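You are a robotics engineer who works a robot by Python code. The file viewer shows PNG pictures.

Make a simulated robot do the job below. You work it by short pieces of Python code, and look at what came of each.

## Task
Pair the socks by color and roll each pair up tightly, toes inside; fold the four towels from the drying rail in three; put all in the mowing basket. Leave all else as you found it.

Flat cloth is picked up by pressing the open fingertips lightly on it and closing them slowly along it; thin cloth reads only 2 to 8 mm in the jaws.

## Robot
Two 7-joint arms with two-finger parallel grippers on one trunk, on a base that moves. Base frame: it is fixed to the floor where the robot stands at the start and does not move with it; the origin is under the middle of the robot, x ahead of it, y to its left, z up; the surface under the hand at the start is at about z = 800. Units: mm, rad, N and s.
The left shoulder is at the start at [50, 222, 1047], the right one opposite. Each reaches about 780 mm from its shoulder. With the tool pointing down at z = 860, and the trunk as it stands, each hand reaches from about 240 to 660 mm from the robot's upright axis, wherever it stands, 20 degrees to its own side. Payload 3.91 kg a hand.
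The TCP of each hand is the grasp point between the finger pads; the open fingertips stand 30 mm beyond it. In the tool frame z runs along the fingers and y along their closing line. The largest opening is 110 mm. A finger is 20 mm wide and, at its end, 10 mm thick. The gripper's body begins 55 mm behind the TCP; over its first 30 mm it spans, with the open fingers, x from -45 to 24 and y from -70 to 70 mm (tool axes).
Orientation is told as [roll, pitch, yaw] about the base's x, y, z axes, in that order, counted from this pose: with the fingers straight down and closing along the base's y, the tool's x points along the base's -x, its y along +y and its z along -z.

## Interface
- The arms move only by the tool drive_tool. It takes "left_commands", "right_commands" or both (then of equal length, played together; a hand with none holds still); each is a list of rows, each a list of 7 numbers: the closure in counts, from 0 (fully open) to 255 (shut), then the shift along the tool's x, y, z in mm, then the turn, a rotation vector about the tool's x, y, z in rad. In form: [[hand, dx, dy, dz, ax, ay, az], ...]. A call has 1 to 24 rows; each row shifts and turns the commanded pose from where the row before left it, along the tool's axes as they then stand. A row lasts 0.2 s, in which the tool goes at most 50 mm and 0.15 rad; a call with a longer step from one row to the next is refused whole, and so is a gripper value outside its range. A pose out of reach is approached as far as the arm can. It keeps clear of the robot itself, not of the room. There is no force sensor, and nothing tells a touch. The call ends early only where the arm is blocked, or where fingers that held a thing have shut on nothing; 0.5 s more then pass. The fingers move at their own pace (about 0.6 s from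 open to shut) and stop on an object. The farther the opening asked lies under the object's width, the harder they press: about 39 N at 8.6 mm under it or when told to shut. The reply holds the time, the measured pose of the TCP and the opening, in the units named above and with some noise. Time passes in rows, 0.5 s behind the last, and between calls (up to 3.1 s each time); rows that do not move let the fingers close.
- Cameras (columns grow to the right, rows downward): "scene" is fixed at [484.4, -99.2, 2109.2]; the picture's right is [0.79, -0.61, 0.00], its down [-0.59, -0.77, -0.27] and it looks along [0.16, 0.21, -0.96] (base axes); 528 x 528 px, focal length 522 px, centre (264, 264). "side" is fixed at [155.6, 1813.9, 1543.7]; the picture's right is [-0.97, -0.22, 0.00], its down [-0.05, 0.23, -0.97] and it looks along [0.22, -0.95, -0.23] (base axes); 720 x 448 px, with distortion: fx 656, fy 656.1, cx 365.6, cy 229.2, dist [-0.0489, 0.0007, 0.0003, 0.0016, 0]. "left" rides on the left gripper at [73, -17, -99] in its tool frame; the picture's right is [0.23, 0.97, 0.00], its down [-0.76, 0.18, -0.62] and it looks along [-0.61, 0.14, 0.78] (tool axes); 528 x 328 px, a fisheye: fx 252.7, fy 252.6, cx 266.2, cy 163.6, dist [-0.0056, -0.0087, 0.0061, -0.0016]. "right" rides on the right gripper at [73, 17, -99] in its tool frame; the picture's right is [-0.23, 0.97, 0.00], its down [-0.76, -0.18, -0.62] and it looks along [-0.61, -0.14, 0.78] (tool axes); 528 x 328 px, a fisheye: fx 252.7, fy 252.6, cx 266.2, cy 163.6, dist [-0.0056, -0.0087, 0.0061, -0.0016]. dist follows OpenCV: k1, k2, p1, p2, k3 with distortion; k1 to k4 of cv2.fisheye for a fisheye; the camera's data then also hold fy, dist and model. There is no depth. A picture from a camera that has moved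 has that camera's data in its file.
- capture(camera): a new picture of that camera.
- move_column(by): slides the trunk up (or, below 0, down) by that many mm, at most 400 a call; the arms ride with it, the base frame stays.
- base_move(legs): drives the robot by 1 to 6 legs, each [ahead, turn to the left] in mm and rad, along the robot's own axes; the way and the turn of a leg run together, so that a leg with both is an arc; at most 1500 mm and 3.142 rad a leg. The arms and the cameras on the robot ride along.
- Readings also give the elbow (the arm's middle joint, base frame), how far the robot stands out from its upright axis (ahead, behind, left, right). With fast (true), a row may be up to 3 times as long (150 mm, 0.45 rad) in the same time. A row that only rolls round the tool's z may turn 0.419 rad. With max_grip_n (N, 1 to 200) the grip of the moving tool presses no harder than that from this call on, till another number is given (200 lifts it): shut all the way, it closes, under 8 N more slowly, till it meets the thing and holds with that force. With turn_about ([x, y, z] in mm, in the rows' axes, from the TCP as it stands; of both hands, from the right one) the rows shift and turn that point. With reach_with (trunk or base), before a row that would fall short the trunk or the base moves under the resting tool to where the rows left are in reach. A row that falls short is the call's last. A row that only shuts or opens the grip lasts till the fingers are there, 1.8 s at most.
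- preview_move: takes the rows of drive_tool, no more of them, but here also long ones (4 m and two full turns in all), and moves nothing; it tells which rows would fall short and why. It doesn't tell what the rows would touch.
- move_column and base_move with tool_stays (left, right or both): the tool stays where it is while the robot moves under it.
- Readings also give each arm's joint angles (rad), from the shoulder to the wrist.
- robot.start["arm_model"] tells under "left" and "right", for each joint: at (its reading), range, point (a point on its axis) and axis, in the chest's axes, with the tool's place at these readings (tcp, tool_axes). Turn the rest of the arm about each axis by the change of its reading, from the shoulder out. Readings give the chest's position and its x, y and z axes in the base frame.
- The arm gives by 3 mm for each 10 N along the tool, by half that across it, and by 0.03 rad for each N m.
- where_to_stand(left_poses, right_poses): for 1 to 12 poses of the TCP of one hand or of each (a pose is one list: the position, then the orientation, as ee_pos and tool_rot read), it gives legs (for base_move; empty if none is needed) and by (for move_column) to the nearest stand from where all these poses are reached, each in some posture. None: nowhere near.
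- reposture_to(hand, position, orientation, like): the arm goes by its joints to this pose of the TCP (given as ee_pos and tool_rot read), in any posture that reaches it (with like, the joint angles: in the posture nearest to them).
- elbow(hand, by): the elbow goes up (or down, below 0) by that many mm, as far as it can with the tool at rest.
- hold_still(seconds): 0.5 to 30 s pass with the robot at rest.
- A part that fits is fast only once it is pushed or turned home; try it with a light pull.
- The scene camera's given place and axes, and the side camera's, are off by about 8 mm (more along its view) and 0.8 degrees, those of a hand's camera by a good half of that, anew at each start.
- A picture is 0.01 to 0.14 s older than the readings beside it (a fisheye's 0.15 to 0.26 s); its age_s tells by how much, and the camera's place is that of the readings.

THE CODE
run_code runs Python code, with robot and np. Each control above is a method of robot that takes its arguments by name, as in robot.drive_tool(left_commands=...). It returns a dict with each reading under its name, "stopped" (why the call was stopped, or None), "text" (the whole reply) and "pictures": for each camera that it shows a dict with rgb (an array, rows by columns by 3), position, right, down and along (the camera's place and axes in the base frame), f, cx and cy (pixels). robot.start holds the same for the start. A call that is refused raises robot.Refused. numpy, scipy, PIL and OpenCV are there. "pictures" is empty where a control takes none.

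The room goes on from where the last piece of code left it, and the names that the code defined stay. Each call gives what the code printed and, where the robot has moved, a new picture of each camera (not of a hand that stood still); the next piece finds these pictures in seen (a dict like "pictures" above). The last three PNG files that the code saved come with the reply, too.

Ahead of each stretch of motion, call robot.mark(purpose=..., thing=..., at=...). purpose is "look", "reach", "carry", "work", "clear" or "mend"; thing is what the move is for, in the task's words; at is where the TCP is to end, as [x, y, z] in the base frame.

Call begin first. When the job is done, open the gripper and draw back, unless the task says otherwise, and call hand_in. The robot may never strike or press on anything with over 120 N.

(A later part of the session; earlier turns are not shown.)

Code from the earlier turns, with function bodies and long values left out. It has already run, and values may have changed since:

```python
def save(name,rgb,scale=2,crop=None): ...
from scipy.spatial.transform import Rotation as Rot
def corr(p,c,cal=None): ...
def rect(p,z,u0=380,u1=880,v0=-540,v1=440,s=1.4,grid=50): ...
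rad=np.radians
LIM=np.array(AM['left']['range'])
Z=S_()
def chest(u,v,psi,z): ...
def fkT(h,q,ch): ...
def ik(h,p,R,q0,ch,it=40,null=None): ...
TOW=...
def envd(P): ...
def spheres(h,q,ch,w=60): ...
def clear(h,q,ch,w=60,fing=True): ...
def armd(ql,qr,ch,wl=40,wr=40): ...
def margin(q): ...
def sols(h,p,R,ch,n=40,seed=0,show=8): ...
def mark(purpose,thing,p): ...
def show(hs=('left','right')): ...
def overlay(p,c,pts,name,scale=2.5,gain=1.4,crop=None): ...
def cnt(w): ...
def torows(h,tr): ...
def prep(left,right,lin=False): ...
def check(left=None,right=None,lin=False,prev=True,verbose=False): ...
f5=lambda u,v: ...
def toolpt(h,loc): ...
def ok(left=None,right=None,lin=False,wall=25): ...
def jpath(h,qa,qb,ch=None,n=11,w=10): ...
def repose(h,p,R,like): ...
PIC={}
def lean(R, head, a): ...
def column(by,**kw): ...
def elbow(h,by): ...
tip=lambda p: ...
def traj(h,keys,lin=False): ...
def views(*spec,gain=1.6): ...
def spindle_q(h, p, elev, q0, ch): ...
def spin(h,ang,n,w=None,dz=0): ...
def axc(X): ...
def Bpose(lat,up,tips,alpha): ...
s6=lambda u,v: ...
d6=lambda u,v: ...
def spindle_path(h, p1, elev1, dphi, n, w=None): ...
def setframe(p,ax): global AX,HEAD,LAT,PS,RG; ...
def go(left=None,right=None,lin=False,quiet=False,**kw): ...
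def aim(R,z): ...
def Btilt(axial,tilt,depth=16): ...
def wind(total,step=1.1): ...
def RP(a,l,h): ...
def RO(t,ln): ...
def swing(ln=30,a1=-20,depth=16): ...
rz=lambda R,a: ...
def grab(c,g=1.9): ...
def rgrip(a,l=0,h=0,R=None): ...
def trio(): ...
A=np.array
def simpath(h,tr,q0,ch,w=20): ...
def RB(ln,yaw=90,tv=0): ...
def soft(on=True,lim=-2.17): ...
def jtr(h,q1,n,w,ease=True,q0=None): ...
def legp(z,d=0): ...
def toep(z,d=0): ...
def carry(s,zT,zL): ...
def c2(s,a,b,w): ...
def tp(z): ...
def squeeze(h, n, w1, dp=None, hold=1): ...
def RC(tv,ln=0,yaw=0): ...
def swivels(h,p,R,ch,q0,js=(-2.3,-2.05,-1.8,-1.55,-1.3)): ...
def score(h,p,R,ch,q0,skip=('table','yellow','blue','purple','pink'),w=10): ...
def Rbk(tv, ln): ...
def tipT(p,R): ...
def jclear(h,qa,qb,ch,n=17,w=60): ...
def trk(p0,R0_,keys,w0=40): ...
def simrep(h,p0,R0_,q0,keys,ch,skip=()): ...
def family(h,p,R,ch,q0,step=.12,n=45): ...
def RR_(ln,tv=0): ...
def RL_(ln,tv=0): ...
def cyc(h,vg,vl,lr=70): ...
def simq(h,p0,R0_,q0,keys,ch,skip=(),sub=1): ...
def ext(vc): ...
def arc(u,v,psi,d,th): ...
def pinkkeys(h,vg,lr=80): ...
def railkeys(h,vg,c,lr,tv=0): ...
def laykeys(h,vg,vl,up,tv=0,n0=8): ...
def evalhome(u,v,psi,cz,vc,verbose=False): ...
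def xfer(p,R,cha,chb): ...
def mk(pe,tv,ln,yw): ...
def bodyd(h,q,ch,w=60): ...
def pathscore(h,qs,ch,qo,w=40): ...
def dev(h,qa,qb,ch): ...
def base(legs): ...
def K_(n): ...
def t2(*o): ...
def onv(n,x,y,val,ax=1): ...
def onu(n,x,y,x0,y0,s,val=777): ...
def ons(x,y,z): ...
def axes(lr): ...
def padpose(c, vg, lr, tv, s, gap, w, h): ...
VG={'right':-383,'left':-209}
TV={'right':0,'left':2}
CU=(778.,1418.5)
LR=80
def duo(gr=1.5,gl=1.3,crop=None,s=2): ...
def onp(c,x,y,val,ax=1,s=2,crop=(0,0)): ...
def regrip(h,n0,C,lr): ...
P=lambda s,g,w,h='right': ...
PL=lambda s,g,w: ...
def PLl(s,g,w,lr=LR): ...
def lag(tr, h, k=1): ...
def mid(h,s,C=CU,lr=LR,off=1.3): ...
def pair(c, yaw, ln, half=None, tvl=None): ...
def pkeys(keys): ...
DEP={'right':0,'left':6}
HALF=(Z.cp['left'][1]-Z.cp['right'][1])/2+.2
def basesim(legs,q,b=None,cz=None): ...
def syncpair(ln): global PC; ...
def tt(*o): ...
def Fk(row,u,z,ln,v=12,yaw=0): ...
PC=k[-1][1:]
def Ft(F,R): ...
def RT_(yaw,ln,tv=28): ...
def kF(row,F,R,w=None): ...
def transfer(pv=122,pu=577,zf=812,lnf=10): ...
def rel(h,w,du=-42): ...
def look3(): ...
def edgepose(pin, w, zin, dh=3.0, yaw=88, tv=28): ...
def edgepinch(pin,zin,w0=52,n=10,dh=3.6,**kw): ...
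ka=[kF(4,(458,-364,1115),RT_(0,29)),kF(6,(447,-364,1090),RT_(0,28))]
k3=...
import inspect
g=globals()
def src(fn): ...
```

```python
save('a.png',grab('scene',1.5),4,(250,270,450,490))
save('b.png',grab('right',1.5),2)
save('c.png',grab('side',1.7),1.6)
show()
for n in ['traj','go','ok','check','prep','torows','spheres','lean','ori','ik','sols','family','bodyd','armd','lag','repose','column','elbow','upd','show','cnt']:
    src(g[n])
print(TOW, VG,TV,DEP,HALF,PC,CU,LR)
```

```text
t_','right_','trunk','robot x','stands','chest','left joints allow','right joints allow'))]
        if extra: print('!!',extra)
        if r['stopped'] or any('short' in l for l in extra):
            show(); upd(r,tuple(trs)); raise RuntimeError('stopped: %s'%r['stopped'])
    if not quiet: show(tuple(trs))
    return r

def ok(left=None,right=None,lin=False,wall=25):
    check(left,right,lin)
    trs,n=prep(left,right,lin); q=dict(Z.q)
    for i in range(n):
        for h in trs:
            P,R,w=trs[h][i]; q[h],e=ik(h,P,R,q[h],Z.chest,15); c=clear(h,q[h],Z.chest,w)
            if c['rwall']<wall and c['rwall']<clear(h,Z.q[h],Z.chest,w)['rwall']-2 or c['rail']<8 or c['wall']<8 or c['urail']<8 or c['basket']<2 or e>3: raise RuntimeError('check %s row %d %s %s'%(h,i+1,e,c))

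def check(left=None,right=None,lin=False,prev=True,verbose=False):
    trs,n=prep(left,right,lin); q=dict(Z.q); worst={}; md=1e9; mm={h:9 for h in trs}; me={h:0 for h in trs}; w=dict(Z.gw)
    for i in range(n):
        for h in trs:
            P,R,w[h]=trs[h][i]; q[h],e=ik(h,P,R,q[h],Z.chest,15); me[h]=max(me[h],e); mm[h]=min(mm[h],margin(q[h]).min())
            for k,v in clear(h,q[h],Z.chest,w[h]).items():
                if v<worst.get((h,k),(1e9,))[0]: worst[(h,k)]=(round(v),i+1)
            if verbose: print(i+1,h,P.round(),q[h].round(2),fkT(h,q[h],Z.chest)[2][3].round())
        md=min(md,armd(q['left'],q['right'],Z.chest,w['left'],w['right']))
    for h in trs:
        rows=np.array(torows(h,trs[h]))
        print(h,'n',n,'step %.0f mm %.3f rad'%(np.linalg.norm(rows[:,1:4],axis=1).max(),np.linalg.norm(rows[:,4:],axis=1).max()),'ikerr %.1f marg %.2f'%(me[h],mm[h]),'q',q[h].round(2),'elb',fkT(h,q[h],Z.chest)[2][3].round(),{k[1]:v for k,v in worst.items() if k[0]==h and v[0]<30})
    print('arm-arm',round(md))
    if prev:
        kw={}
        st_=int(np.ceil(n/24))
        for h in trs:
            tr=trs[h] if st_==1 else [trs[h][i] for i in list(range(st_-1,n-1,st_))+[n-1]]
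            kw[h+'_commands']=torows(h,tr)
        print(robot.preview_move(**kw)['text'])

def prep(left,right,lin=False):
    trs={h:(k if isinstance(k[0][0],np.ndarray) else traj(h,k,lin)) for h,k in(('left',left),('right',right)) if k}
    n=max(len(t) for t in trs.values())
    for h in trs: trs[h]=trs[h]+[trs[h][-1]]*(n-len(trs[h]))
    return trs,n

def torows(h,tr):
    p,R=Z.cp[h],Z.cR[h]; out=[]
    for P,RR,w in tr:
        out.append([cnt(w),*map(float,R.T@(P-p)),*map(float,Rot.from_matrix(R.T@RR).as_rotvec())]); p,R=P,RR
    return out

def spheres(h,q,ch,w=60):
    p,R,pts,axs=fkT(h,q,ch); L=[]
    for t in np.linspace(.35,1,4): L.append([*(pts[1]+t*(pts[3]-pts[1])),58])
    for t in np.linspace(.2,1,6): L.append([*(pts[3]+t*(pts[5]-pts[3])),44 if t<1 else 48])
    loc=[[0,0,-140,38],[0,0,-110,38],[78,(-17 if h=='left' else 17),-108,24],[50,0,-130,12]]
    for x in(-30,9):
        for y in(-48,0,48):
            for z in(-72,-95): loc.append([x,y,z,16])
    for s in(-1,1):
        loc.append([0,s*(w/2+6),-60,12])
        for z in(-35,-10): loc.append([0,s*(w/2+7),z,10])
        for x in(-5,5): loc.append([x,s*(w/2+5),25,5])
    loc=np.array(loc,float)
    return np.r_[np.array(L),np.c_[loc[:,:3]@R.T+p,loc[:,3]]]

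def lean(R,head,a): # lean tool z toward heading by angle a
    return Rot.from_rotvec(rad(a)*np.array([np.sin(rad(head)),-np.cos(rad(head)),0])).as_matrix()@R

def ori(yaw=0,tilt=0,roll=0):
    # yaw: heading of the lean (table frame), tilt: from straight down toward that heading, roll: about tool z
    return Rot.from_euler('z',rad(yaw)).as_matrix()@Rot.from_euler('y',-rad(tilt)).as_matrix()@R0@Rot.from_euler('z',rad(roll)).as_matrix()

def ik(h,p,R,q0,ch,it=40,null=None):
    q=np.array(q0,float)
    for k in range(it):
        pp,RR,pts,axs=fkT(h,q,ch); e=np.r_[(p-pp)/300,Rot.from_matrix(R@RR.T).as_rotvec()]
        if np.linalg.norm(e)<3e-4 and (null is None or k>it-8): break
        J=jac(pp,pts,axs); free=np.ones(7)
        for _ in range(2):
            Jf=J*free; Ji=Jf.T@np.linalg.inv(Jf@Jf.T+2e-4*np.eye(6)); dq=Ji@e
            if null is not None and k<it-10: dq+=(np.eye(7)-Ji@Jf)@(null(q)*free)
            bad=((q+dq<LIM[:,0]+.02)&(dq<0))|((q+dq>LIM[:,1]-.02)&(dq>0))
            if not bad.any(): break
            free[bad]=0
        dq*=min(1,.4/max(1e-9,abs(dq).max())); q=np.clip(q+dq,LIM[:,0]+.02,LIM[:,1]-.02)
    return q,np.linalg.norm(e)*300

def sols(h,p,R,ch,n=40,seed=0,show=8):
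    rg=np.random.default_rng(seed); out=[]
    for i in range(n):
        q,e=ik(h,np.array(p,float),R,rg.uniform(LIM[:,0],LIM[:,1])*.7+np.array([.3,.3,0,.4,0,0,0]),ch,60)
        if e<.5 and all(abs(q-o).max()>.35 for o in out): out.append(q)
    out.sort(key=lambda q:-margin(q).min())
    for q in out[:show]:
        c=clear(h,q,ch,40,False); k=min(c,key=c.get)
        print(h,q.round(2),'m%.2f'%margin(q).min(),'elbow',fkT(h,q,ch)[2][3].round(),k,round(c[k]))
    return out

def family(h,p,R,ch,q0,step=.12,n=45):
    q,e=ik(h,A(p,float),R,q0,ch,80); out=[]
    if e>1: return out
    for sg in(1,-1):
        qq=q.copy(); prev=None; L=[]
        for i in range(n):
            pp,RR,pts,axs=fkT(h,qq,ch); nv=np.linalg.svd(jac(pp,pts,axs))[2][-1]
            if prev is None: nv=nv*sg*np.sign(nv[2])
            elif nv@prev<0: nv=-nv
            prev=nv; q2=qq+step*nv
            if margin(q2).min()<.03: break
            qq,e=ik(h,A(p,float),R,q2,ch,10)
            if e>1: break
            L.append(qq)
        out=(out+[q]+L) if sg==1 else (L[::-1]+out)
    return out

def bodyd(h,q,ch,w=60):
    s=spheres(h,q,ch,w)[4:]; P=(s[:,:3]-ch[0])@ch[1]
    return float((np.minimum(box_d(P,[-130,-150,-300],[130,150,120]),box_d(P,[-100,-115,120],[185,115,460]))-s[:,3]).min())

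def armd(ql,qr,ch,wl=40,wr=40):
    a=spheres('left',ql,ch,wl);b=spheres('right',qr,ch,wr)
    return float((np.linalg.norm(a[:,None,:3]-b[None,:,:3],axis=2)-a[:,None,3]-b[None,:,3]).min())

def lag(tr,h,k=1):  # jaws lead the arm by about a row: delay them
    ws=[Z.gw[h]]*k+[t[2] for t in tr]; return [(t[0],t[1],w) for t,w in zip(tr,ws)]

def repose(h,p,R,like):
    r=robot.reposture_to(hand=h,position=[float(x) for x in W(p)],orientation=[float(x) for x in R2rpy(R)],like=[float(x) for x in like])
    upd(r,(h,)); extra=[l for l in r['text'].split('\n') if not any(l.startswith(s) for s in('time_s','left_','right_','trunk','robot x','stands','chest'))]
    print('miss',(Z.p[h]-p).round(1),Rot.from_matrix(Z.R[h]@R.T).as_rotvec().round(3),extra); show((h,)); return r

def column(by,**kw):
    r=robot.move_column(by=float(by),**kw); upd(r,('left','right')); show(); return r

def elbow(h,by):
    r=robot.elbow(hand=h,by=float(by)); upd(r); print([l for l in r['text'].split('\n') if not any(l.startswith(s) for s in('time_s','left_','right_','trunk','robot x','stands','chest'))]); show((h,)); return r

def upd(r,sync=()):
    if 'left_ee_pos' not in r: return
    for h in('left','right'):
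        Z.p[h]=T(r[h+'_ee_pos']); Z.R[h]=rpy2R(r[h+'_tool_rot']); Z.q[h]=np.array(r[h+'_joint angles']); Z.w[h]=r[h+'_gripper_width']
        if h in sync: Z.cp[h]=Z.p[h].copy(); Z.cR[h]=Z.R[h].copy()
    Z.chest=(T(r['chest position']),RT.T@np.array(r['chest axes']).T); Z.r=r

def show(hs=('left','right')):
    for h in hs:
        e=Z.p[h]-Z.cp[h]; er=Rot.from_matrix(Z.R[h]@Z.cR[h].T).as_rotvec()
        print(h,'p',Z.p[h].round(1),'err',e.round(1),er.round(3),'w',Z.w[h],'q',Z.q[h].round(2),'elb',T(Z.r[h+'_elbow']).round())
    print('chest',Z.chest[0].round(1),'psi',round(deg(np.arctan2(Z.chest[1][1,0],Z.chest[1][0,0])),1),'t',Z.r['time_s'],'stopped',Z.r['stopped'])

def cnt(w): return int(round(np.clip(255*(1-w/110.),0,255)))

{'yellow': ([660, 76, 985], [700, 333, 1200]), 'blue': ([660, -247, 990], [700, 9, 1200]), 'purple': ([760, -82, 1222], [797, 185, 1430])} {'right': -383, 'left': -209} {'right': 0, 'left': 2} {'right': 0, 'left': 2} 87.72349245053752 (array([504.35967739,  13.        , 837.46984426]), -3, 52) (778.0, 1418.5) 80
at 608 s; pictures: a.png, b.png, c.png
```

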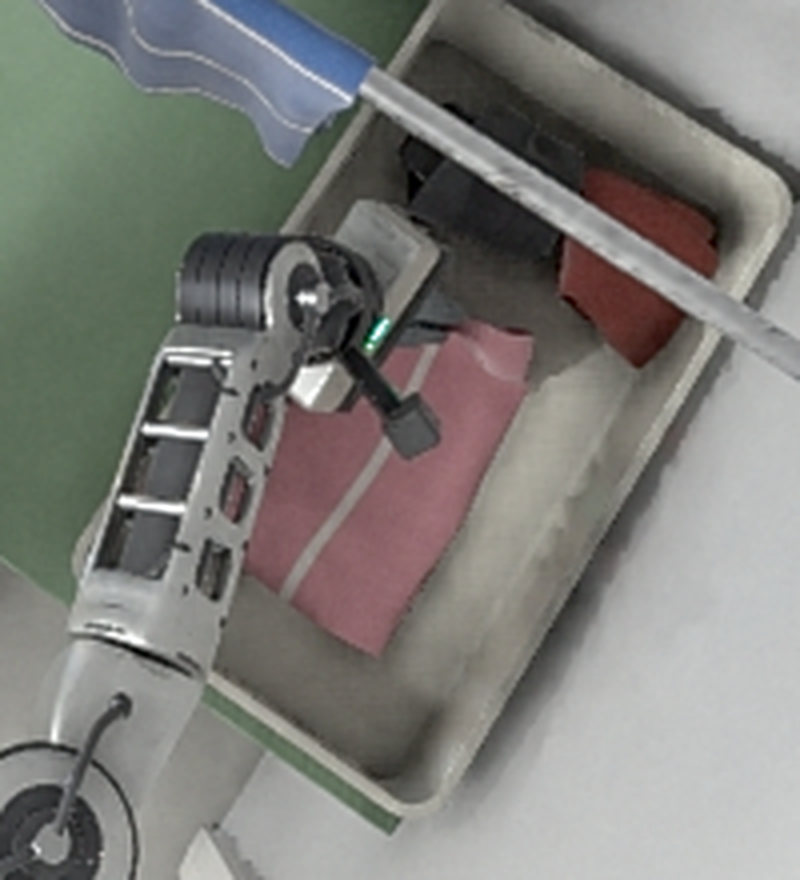

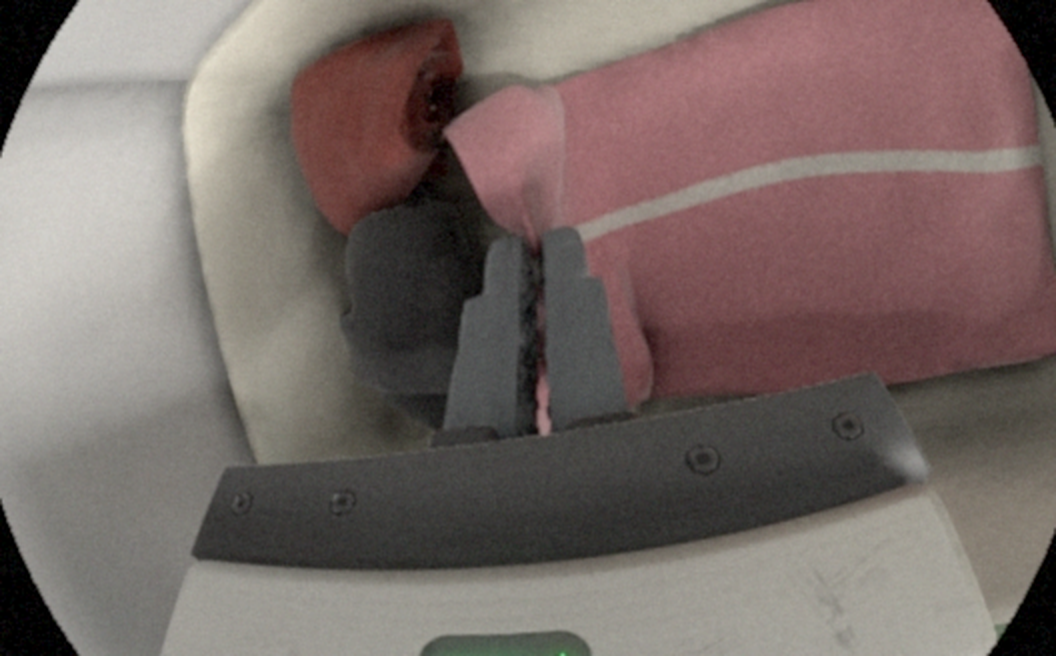

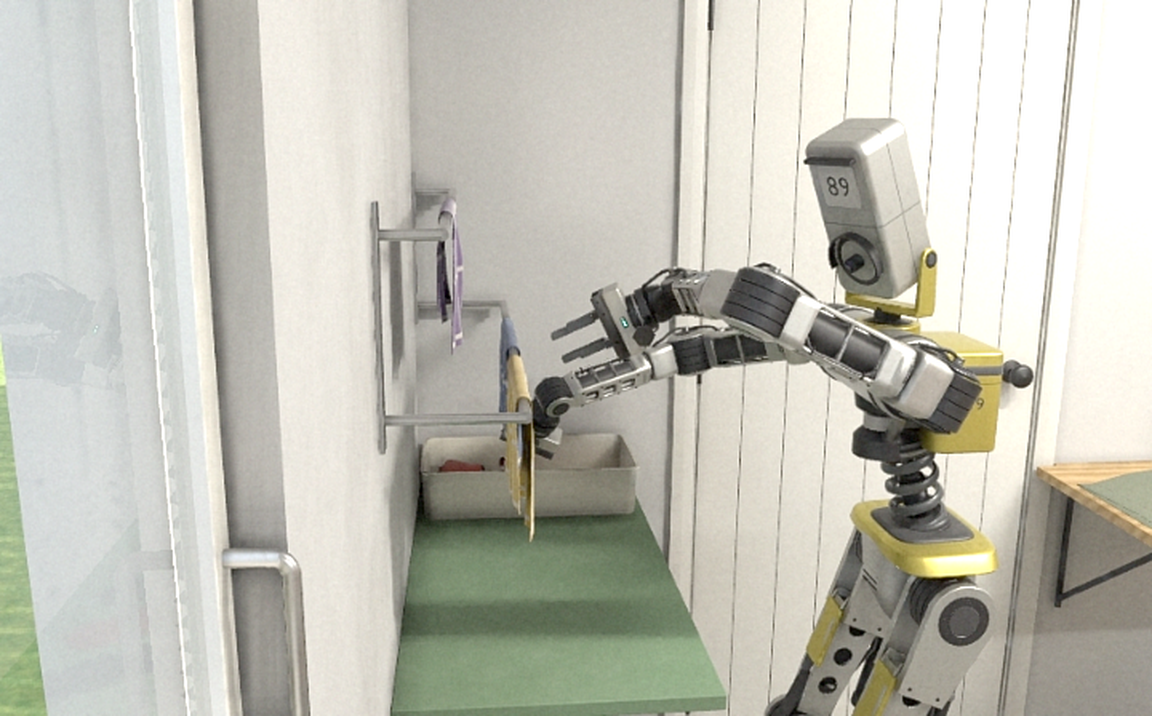

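```python
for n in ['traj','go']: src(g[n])
show()
k=[kF(3,(692,-364,843),RT_(0,26),0),kF(6,(708,-364,825),RT_(0,26),0)]
check(right=k,verbose=True)
```

```text
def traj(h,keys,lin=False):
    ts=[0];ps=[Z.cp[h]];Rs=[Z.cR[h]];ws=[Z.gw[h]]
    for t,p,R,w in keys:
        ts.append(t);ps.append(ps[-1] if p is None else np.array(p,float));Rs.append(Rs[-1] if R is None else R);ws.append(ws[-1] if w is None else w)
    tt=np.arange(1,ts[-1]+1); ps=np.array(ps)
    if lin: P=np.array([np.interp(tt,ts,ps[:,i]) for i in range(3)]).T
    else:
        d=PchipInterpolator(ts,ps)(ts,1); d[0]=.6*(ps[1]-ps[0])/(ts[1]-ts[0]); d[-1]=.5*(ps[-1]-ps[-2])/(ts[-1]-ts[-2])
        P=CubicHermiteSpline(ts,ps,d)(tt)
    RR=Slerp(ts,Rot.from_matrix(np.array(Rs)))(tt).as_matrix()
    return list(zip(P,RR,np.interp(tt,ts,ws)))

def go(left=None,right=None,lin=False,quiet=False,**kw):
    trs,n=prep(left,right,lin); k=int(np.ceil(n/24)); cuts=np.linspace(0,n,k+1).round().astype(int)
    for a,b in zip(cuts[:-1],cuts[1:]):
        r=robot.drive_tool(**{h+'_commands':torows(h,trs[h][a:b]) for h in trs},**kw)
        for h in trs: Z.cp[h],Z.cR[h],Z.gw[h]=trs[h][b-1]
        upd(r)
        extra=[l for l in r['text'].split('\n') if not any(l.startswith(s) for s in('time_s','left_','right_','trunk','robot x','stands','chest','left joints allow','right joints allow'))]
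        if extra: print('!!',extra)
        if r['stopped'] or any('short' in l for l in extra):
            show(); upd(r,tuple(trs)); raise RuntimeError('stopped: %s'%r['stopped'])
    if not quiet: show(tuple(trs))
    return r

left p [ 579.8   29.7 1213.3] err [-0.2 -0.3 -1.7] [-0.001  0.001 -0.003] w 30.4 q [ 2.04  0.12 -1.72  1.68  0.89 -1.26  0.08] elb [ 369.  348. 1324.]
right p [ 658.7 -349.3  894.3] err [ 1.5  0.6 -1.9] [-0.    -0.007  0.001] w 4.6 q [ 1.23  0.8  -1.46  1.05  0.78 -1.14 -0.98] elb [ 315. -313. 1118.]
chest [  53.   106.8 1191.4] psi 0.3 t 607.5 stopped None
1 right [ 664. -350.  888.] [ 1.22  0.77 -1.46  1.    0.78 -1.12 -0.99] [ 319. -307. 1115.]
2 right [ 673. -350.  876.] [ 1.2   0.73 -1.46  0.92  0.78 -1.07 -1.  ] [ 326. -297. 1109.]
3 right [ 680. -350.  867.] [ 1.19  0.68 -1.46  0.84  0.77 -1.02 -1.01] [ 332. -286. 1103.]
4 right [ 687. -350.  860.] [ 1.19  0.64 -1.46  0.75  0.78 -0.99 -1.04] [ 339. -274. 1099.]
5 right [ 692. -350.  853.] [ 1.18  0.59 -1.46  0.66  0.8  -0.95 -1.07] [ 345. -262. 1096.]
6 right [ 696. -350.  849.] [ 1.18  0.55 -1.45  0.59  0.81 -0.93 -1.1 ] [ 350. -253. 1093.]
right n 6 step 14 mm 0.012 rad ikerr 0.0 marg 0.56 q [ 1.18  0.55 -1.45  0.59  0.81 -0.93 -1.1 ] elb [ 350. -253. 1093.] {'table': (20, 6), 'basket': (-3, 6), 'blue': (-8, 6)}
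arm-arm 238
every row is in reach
at 608 s; pictures: scene, side
```

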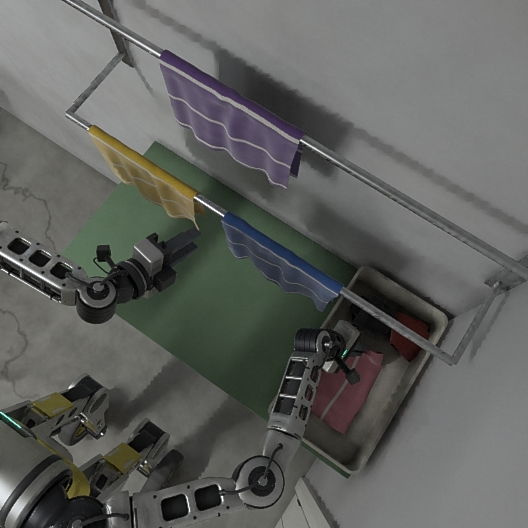

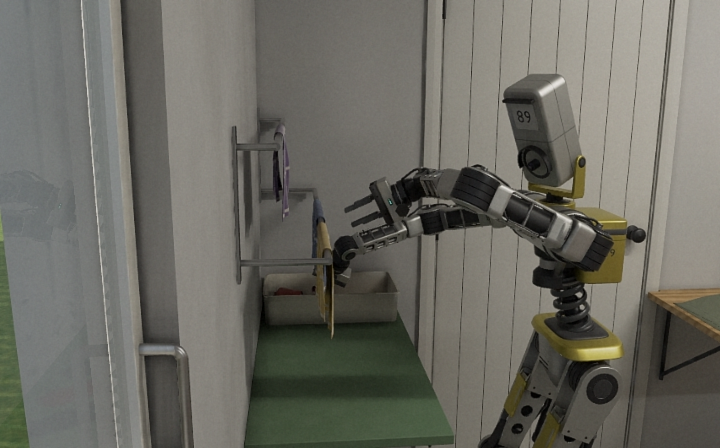

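```python
for tv in (20,14):
    k=[kF(3,(692,-365,845),RT_(0,26,(28+tv)/2),0),kF(6,(709,-366,826),RT_(0,27,tv),0)]
    check(right=k,prev=False)
```

```text
right n 6 step 13 mm 0.026 rad ikerr 0.0 marg 0.59 q [ 1.17  0.62 -1.39  0.62  0.96 -0.86 -1.26] elb [ 340. -270. 1096.] {'table': (21, 6), 'basket': (12, 5), 'blue': (13, 4)}
arm-arm 246
right n 6 step 13 mm 0.042 rad ikerr 0.0 marg 0.55 q [ 1.17  0.64 -1.33  0.58  1.11 -0.83 -1.43] elb [ 338. -275. 1097.] {'table': (22, 6), 'basket': (18, 2), 'blue': (22, 3)}
arm-arm 247
at 608 s; pictures: none, as the robot has not moved
```

```python
k=[kF(3,(692,-365,845),RT_(0,26,24),0),kF(6,(709,-366,826),RT_(0,27,20),0)]
mark('carry','pink towel',k[-1][1]); go(right=k)
save('a.png',grab('scene',1.5),4,(250,270,450,490))
save('b.png',grab('right',1.5),2)
```

```text
right p [ 697.5 -354.6  850. ] err [ 1.3  1.2 -1.1] [-0.004 -0.008 -0.   ] w 4.6 q [ 1.17  0.61 -1.38  0.62  0.94 -0.86 -1.25] elb [ 341. -269. 1095.]
chest [  52.8  106.8 1191.4] psi 0.3 t 609.1 stopped None
at 609 s; pictures: scene, right, side, a.png, b.png
```

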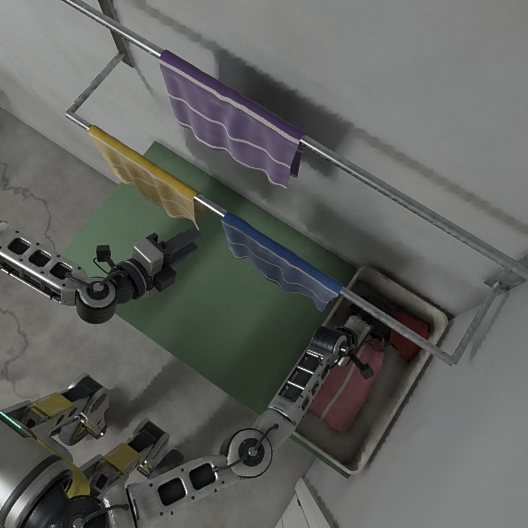

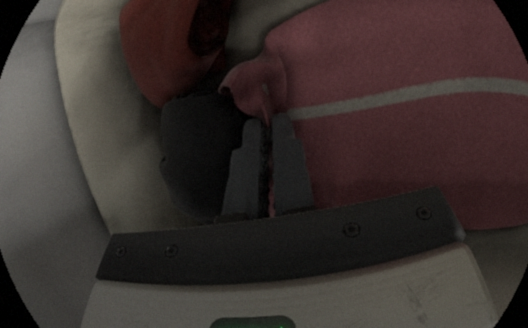

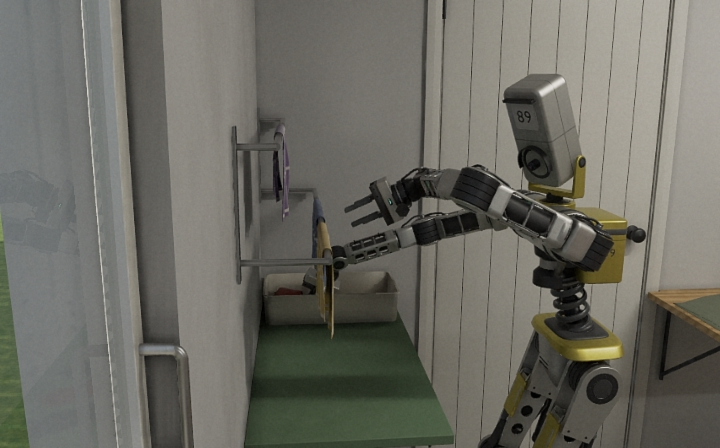

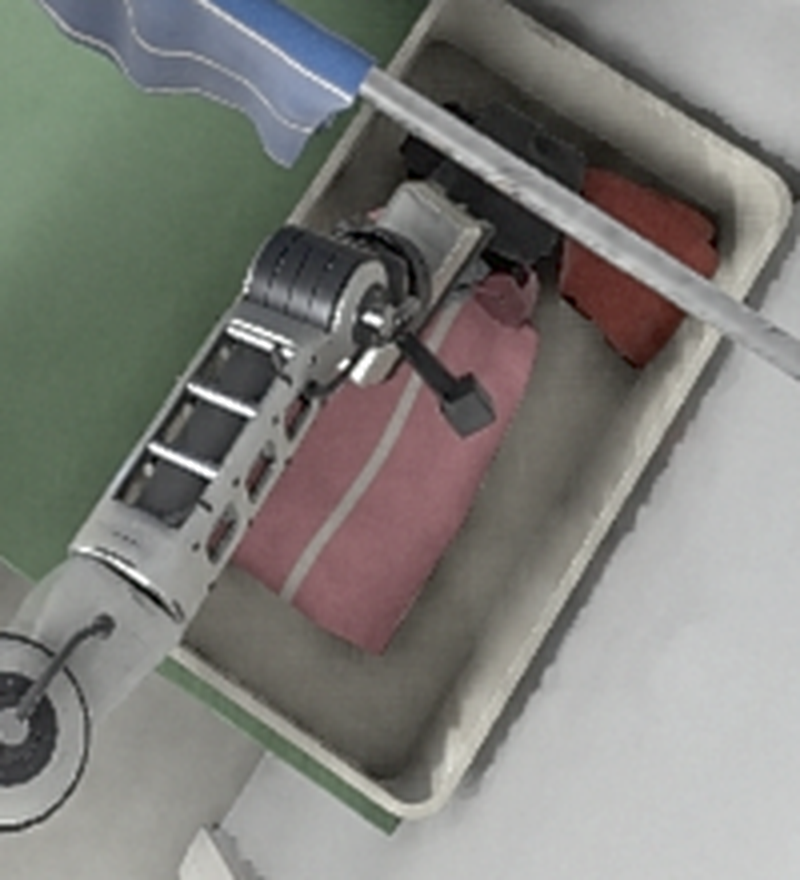

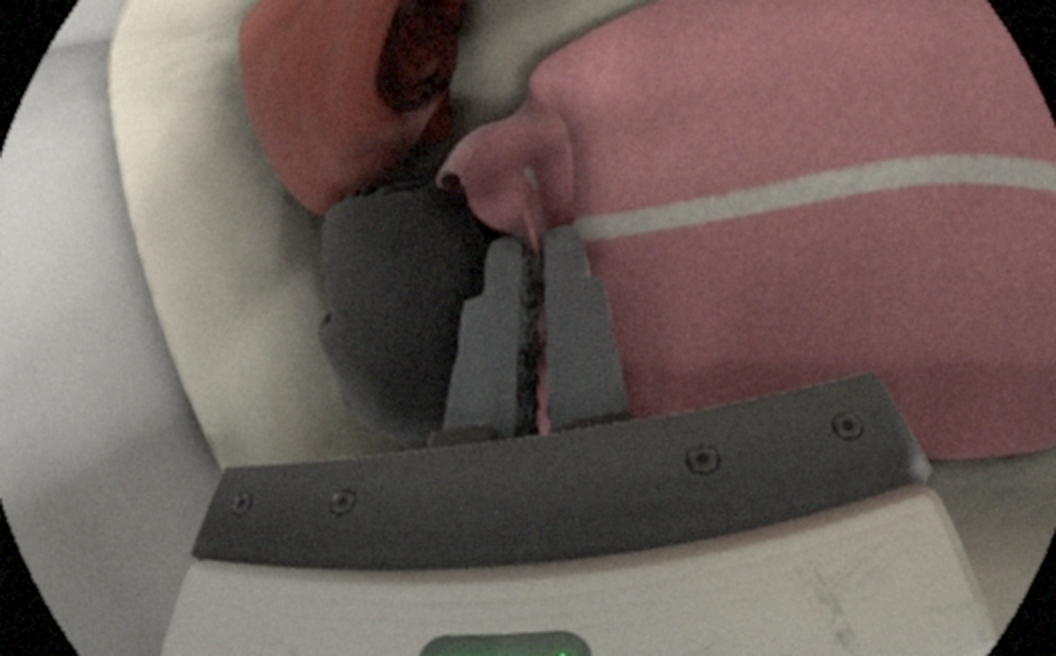

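```python
k=[kF(2,(713,-366,830),RT_(0,32,18),16),kF(4,(725,-366,836),RT_(0,38,16),28),kF(6,(740,-366,850),RT_(0,41,15),28),kF(8,(738,-366,880),RT_(0,41,15),28)]
ok(right=k)
mark('clear','pink towel',k[-1][1]); go(right=k)
save('a.png',grab('scene',1.5),4,(250,270,450,490))
save('b.png',grab('right',1.7),2)
```

```text
right n 8 step 15 mm 0.055 rad ikerr 0.0 marg 0.64 q [ 1.17  0.76 -1.33  0.83  0.91 -0.7  -1.15] elb [ 318. -305. 1107.] {'table': (21, 2), 'basket': (15, 1), 'blue': (22, 1)}
arm-arm 250
every row is in reach
right p [ 719.7 -357.7  901.4] err [ 0.7  0.5 -0.5] [-0.001 -0.003 -0.001] w 27.7 q [ 1.16  0.76 -1.31  0.83  0.9  -0.7  -1.15] elb [ 318. -305. 1105.]
chest [  52.8  106.8 1191.4] psi 0.3 t 611.4 stopped None
at 611 s; pictures: scene, right, side, a.png, b.png
```

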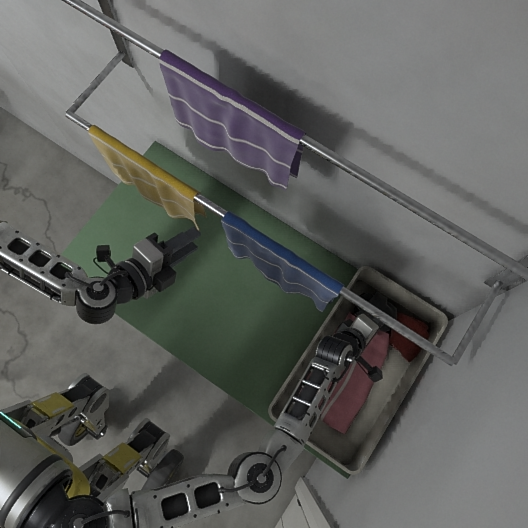

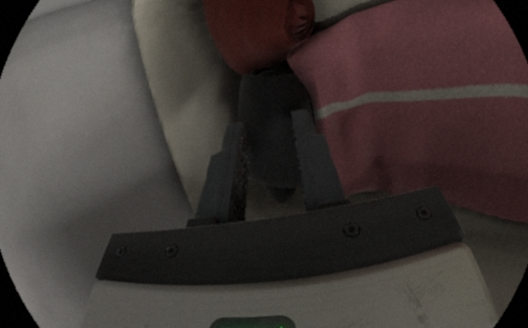

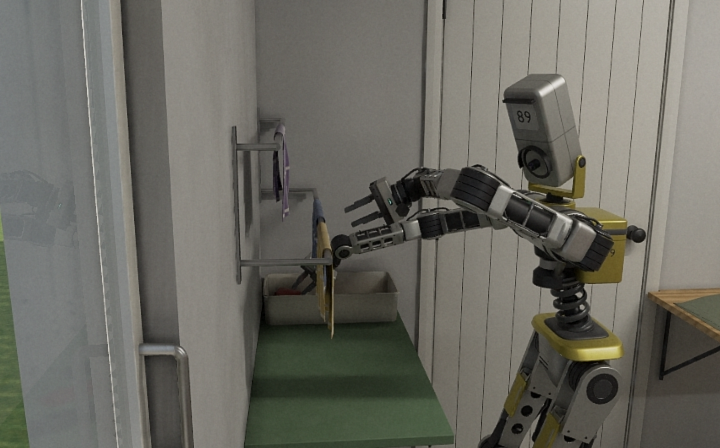

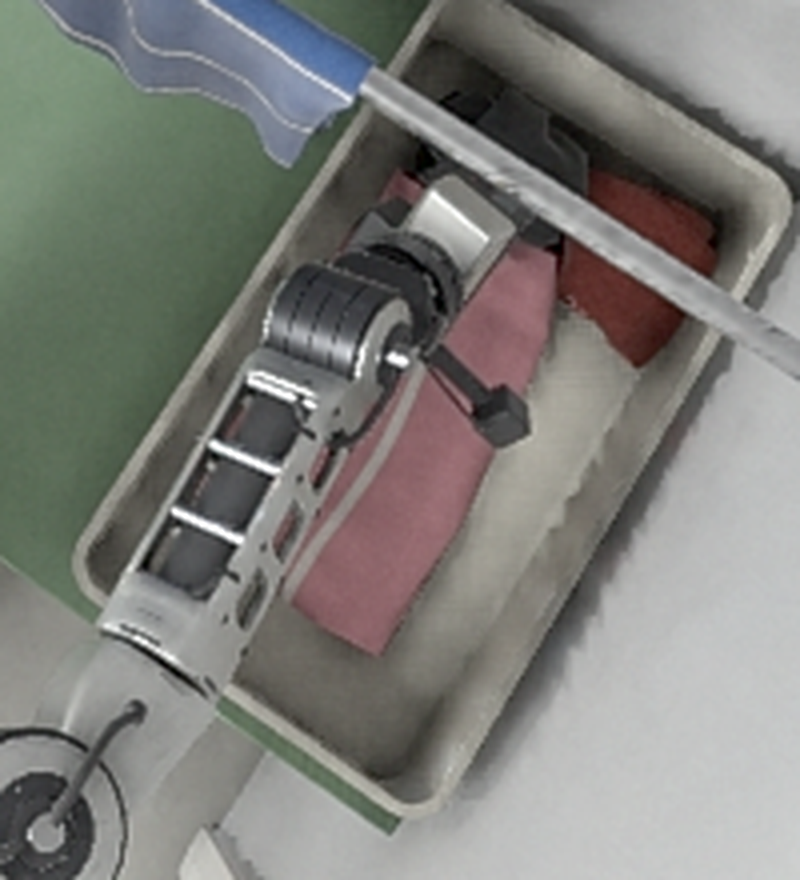

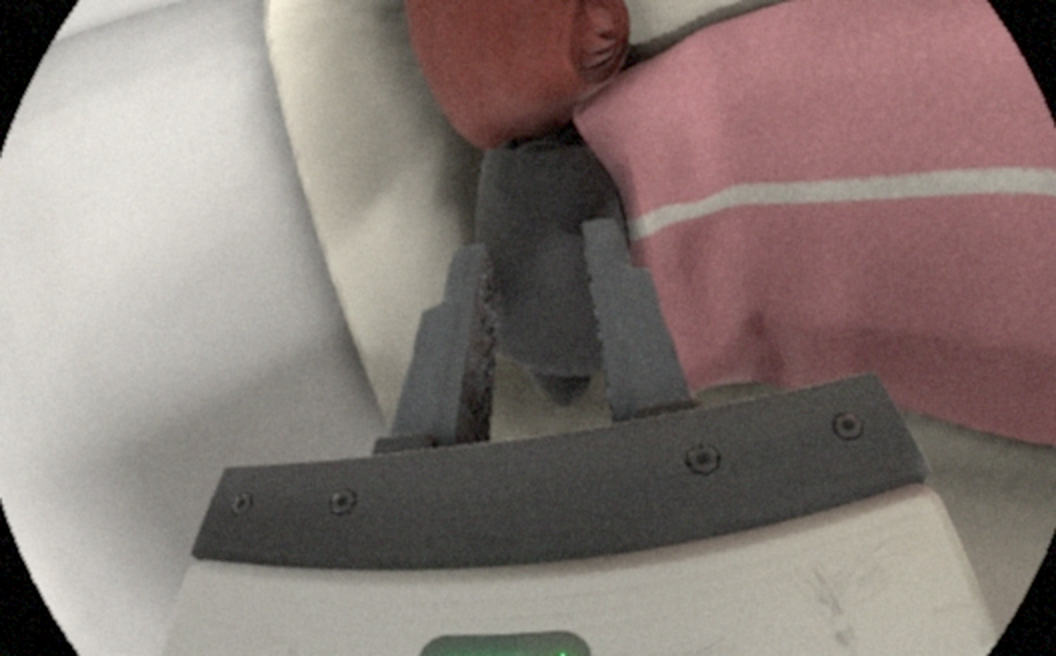

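```python
r=robot.capture(camera='side')
print(Z.r['text'])
print(robot.start['text'])
print(LIM)
save('c.png',grab('side',1.7),2.5,(300,200,720,448))
save('a.png',grab('scene',1.7),2.2)
```

```text
time_s: 611.4
left_ee_pos: [537.9, 217.5, 1213.5]
left_tool_rot: [1.122, -0.077, -1.398]
left_gripper_width: 30.4
left_joint angles: [2.042, 0.122, -1.724, 1.676, 0.888, -1.258, 0.079]
left_elbow: [235.0, 449.0, 1324.0]
right_ee_pos: [797.1, -102.8, 901.4]
right_tool_rot: [-0.736, 0.197, 1.728]
right_gripper_width: 27.7
right_joint angles: [1.162, 0.757, -1.309, 0.826, 0.895, -0.705, -1.152]
right_elbow: [400.0, -184.0, 1105.0]
right joints allow a turn about the tool's z of: [5.411, -1.92]
trunk travel left (down, up): [-433.0, 50.0]
robot x, y, heading: [15.4, 119.8, 0.338]
stands out: [700.0, 290.0, 290.0, 540.0]
chest position: [15.0, 118.2, 1191.4]
chest axes: [[0.9433, 0.3319, 0.0002], [-0.3319, 0.9433, 0.0], [-0.0002, 0.0, 1.0]]
time_s: 0.0
left_ee_pos: [374.6, 335.4, 1000.2]
left_tool_rot: [0.0, 0.0, 0.002]
left_gripper_width: 109.8
left_joint angles: [-0.332, 2.119, 0.515, 1.904, 2.098, -1.517, 0.552]
left_elbow: [120.0, 471.0, 1195.0]
right_ee_pos: [459.8, -70.5, 1150.2]
right_tool_rot: [0.002, 0.0, 0.0]
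right_gripper_width: 109.8
right_joint angles: [2.485, 0.136, -2.164, 1.054, -0.611, 1.74, -2.426]
right_elbow: [240.0, -246.0, 1275.0]
trunk travel left (down, up): [-289.0, 194.0]
robot x, y, heading: [-3.0, -0.7, 0.002]
stands out: [510.0, 290.0, 540.0, 320.0]
chest position: [0.0, 0.0, 1046.7]
chest axes: [[1.0, 0.0, 0.0], [0.0, 1.0, 0.0], [0.0, 0.0, 1.0]]
[[-1.15192  2.96706]
 [-0.40143  2.56563]
 [-2.56563  2.56563]
 [ 0.03491  2.51327]
 [-2.86234  2.86234]
 [-2.00713  2.00713]
 [-3.00197  3.00197]]
at 611 s; pictures: c.png, a.png
```

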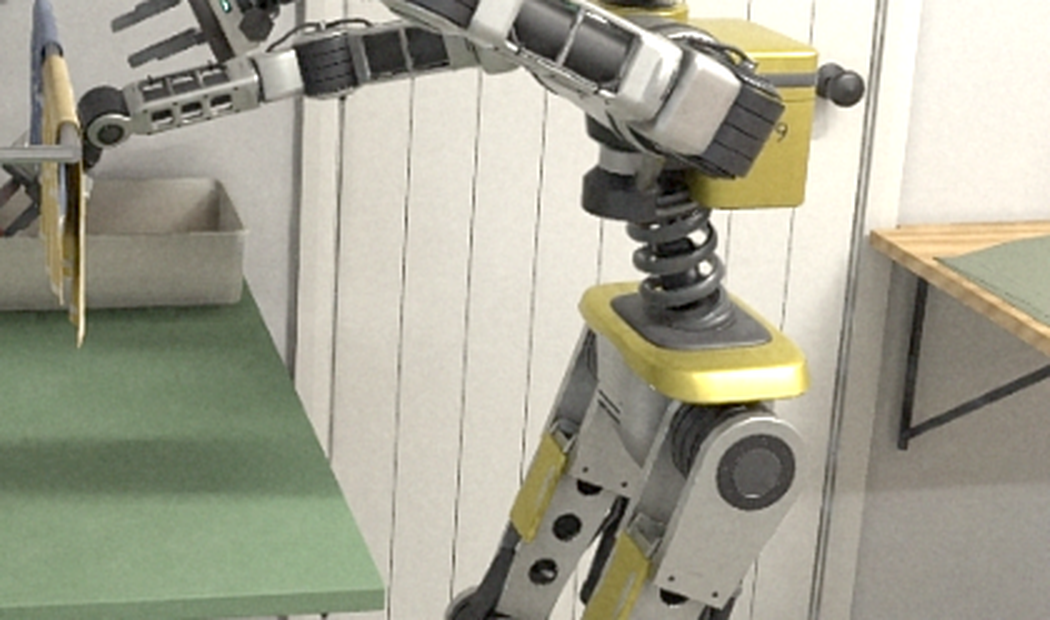

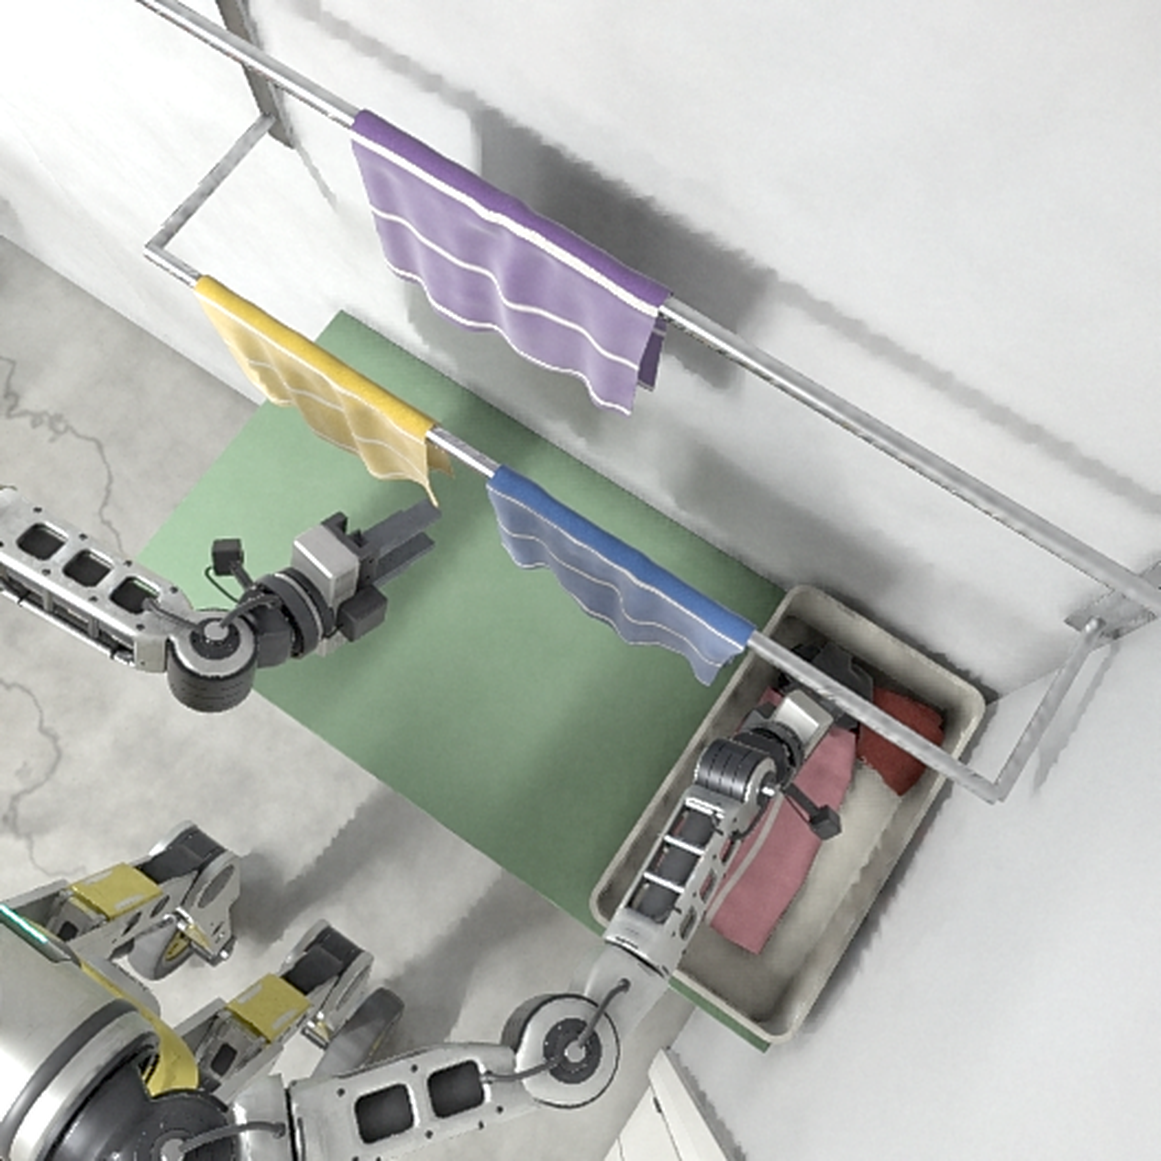

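```python
import itertools,time
def pairF(Fc,yaw,ln,half=100,tv=None):
    tv=tv or {'right':0,'left':0}; Rz=Rot.from_euler('z',rad(yaw)).as_matrix(); out={}
    for h,sg in(('right',-1),('left',1)):
        R=Rz@(RR_ if h=='right' else RL_)(ln,tv[h]); out[h]=(A(Fc,float)+Rz@A([0,sg*half,0])-30*R[:,2],R)
    return out
def interpK(keys,n=3):
    X=A([np.r_[k[0],k[1],k[2]] for k in keys],float); out=[X[0]]
    for a,b in zip(X[:-1],X[1:]):
        m=int(max(1,np.ceil(np.linalg.norm(b[:3]-a[:3])/45),np.ceil(abs(b[3:]-a[3:]).max()/9)))
        out+=[a+(b-a)*t for t in np.arange(1,m+1)/m]
    return out
def sim2(steps,q,skip=(),w=5,verbose=False):
    q=dict(q); wo={}
    def put(k,v,i):
        if v<wo.get(k,(1e9,))[0]: wo[k]=(v,i)
    for i,(ch,P) in enumerate(steps):
        for h in P:
            q[h],e=ik(h,P[h][0],P[h][1],q[h],ch,25); put(h[0]+'_e',-e,i); put(h[0]+'_m',margin(q[h]).min(),i)
            for k,v in clear(h,q[h],ch,w).items():
                if k not in skip: put(h[0]+'_'+k,v,i)
            put(h[0]+'_body',bodyd(h,q[h],ch,w),i)
        put('arm',armd(q['left'],q['right'],ch,w,w),i)
        if verbose: print(i,*[(h[0],P[h][0].round(),q[h].round(2),fkT(h,q[h],ch)[2][3].round()) for h in P])
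    return q,wo
def brief(wo,th=35): return {k:(round(v,2) if k[-2:]=='_m' else round(v),i) for k,(v,i) in wo.items() if (k[-2:]=='_e' and v<-1) or (k[-2:]=='_m' and v<.25) or (k[-2:] not in('_e','_m') and v<th)}
zs=812; uc=578
BK=[((uc-15,-170,1095),-75,72),((uc,-240,1090),-90,72),((uc,-335,1085),-90,70),((uc,-338,zs+227),-90,64),((uc,-457,zs+117),-90,35),((uc,-457,zs+96),-90,28),((uc,-395,zs+47),-90,18),((uc,-361,zs+20),-90,12)]
# postures at a rail pick-up
ch0=chest(70,0,0,1190); tv={'right':0,'left':0}
P=pairF((685,49,1190),0,75)
q0={'left':ik('left',*P['left'],Z.q['left'],ch0,80)[0],'right':ik('right',*P['right'],[1.9,.3,-1.7,1.7,.9,-1.2,0],ch0,80)[0]}
print(q0)
t0=time.time()
for st in [(165,-40,-45),(180,-60,-45),(180,-20,-60),(150,-80,-45),(190,0,-70)]:
    ch1=chest(*st,1190)
    P1=pairF(*BK[0]); Fc0=xfer(A(BK[0][0],float),np.eye(3),ch1,ch0)[0]
    s0=[(ch0,pairF(x[:3],x[3],x[4])) for x in interpK([((685,49,1190),0,75),((560,60,1250),0,72),(Fc0,BK[0][1]-st[2],72)])]
    q,wo=sim2(s0,q0,skip=('blue','yellow','purple','rail'))
    s1=[(ch1,pairF(x[:3],x[3],x[4])) for x in interpK(BK)]
    q2,wo2=sim2(s1,q,skip=('blue','table'))
    print(st,Fc0.round(),brief(wo),'|',len(s1),brief(wo2),q2['left'].round(2),q2['right'].round(2))
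print(time.time()-t0)
```

```text
{'left': array([ 2.03664466,  0.70218728, -1.94235914,  1.9389486 ,  0.51778304, -1.1159989 ,  0.06929204]), 'right': array([ 1.95709122,  0.40466463, -1.83636678,  1.79750773,  0.54895563, -1.28193158,  0.11003065])}
(165, -40, -45) [ 443.  190. 1095.] {'r_e': (-86, 10), 'r_m': (np.float64(0.02), 9), 'r_body': (-8, 8), 'l_e': (-7, 7), 'l_m': (np.float64(0.03), 6)} | 16 {'r_e': (-87, 2), 'r_m': (np.float64(0.02), 0), 'r_rwall': (-9, 12), 'r_basket': (23, 15), 'r_body': (-3, 0), 'l_m': (np.float64(0.03), 14), 'l_rail': (-43, 5), 'l_basket': (23, 15), 'l_yellow': (-34, 4)} [ 1.71  0.19 -2.53  1.03  2.39 -0.71 -1.92] [ 1.53  0.07 -2.01  1.45  1.41 -1.25  0.67]
(180, -60, -45) [ 419.  193. 1095.] {'r_e': (-94, 10), 'r_m': (np.float64(0.04), 8), 'r_body': (-26, 10), 'l_e': (-37, 7), 'l_m': (np.float64(0.02), 7)} | 16 {'r_e': (-94, 2), 'r_m': (np.float64(0.02), 5), 'r_rwall': (-31, 12), 'r_basket': (23, 15), 'r_body': (-26, 0), 'l_m': (np.float64(0.04), 13), 'l_rail': (-46, 5), 'l_basket': (23, 15), 'l_yellow': (-36, 4)} [ 1.75  0.26 -2.52  1.2   2.26 -0.65 -1.79] [ 1.54  0.08 -2.01  1.54  1.38 -1.27  0.76]
(180, -20, -60) [ 391.  257. 1095.] {'r_e': (-127, 11), 'r_m': (np.float64(0.04), 7), 'r_body': (-20, 11), 'l_e': (-55, 8), 'l_m': (np.float64(0.02), 8)} | 16 {'r_e': (-135, 2), 'r_m': (np.float64(0.04), 8), 'r_basket': (23, 15), 'r_body': (-20, 0), 'l_e': (-23, 0), 'l_m': (np.float64(0.03), 3), 'l_rail': (-53, 7), 'l_basket': (23, 15), 'l_yellow': (-56, 4), 'l_purple': (14, 8)} [ 1.77  0.61 -2.46  1.36  1.98 -0.67 -1.57] [ 1.32 -0.14 -1.75  1.19  1.18 -1.42  0.37]
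(150, -80, -45) [ 426.  228. 1095.] {'r_e': (-153, 10), 'r_m': (np.float64(0.05), 6), 'r_body': (-1, 8), 'l_e': (-23, 7), 'l_m': (np.float64(0.02), 8)} | 16 {'r_e': (-155, 2), 'r_m': (np.float64(0.06), 8), 'r_rwall': (-35, 12), 'r_basket': (23, 15), 'r_body': (3, 0), 'l_m': (np.float64(0.02), 2), 'l_rail': (-37, 5), 'l_basket': (23, 15), 'l_yellow': (-18, 3)} [ 1.74  0.34 -2.5   1.17  2.26 -0.68 -1.88] [ 1.45 -0.01 -1.91  1.4   1.34 -1.35  0.71]
(190, 0, -70) [ 357.  292. 1095.] {'r_e': (-114, 12), 'r_m': (np.float64(0.03), 8), 'r_body': (-40, 12), 'l_e': (-77, 9), 'l_m': (np.float64(0.02), 8)} | 16 {'r_e': (-127, 2), 'r_m': (np.float64(0.02), 8), 'r_basket': (23, 15), 'r_body': (-40, 0), 'l_e': (-59, 15), 'l_m': (np.float64(0.02), 0), 'l_rail': (-54, 6), 'l_basket': (6, 15), 'l_yellow': (-36, 3), 'l_purple': (11, 8)} [-1.13  2.42  0.18  1.49  2.84 -0.37 -2.28] [ 0.99 -0.35 -1.28  0.97  0.63 -1.62 -0.02]
0.9366278648376465
at 611 s; pictures: none, as the robot has not moved
```

```python
import linecache
ks=sorted([k for k in linecache.cache if k.startswith('code')],key=lambda s:int(s[4:]))
print(ks[:3],ks[-3:],len(ks))
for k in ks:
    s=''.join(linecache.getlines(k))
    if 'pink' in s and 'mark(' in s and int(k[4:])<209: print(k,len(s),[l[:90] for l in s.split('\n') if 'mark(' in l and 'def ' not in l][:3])
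```

```text
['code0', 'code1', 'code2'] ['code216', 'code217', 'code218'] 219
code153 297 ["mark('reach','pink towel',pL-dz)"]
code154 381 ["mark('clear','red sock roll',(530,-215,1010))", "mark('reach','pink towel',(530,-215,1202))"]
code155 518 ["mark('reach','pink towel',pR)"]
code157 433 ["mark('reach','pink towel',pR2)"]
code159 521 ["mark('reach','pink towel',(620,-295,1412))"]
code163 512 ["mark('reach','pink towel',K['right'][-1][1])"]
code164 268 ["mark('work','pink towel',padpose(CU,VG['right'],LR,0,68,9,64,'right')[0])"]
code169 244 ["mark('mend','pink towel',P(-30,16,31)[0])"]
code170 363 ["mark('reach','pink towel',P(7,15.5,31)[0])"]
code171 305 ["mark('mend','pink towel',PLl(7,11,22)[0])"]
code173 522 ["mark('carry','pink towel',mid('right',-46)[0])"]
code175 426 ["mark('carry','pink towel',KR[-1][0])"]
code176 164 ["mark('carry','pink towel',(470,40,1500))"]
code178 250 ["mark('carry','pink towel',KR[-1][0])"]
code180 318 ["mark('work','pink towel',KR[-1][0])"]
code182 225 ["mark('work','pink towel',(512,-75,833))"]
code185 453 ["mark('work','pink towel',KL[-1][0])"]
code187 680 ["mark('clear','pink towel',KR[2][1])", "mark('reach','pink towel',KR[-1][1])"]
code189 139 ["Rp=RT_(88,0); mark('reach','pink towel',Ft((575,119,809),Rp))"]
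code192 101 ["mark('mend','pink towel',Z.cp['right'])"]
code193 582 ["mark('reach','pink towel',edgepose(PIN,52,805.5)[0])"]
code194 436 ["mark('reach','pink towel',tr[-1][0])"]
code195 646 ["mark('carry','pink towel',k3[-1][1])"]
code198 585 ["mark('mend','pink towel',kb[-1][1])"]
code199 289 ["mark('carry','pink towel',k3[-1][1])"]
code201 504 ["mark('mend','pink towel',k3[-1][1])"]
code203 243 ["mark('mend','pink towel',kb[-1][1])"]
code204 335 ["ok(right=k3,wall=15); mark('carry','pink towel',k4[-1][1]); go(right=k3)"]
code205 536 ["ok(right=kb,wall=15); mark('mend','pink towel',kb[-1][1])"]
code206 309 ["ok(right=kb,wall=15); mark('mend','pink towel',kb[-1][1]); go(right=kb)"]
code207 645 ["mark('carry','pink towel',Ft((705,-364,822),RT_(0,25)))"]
at 611 s; pictures: none, as the robot has not moved
```

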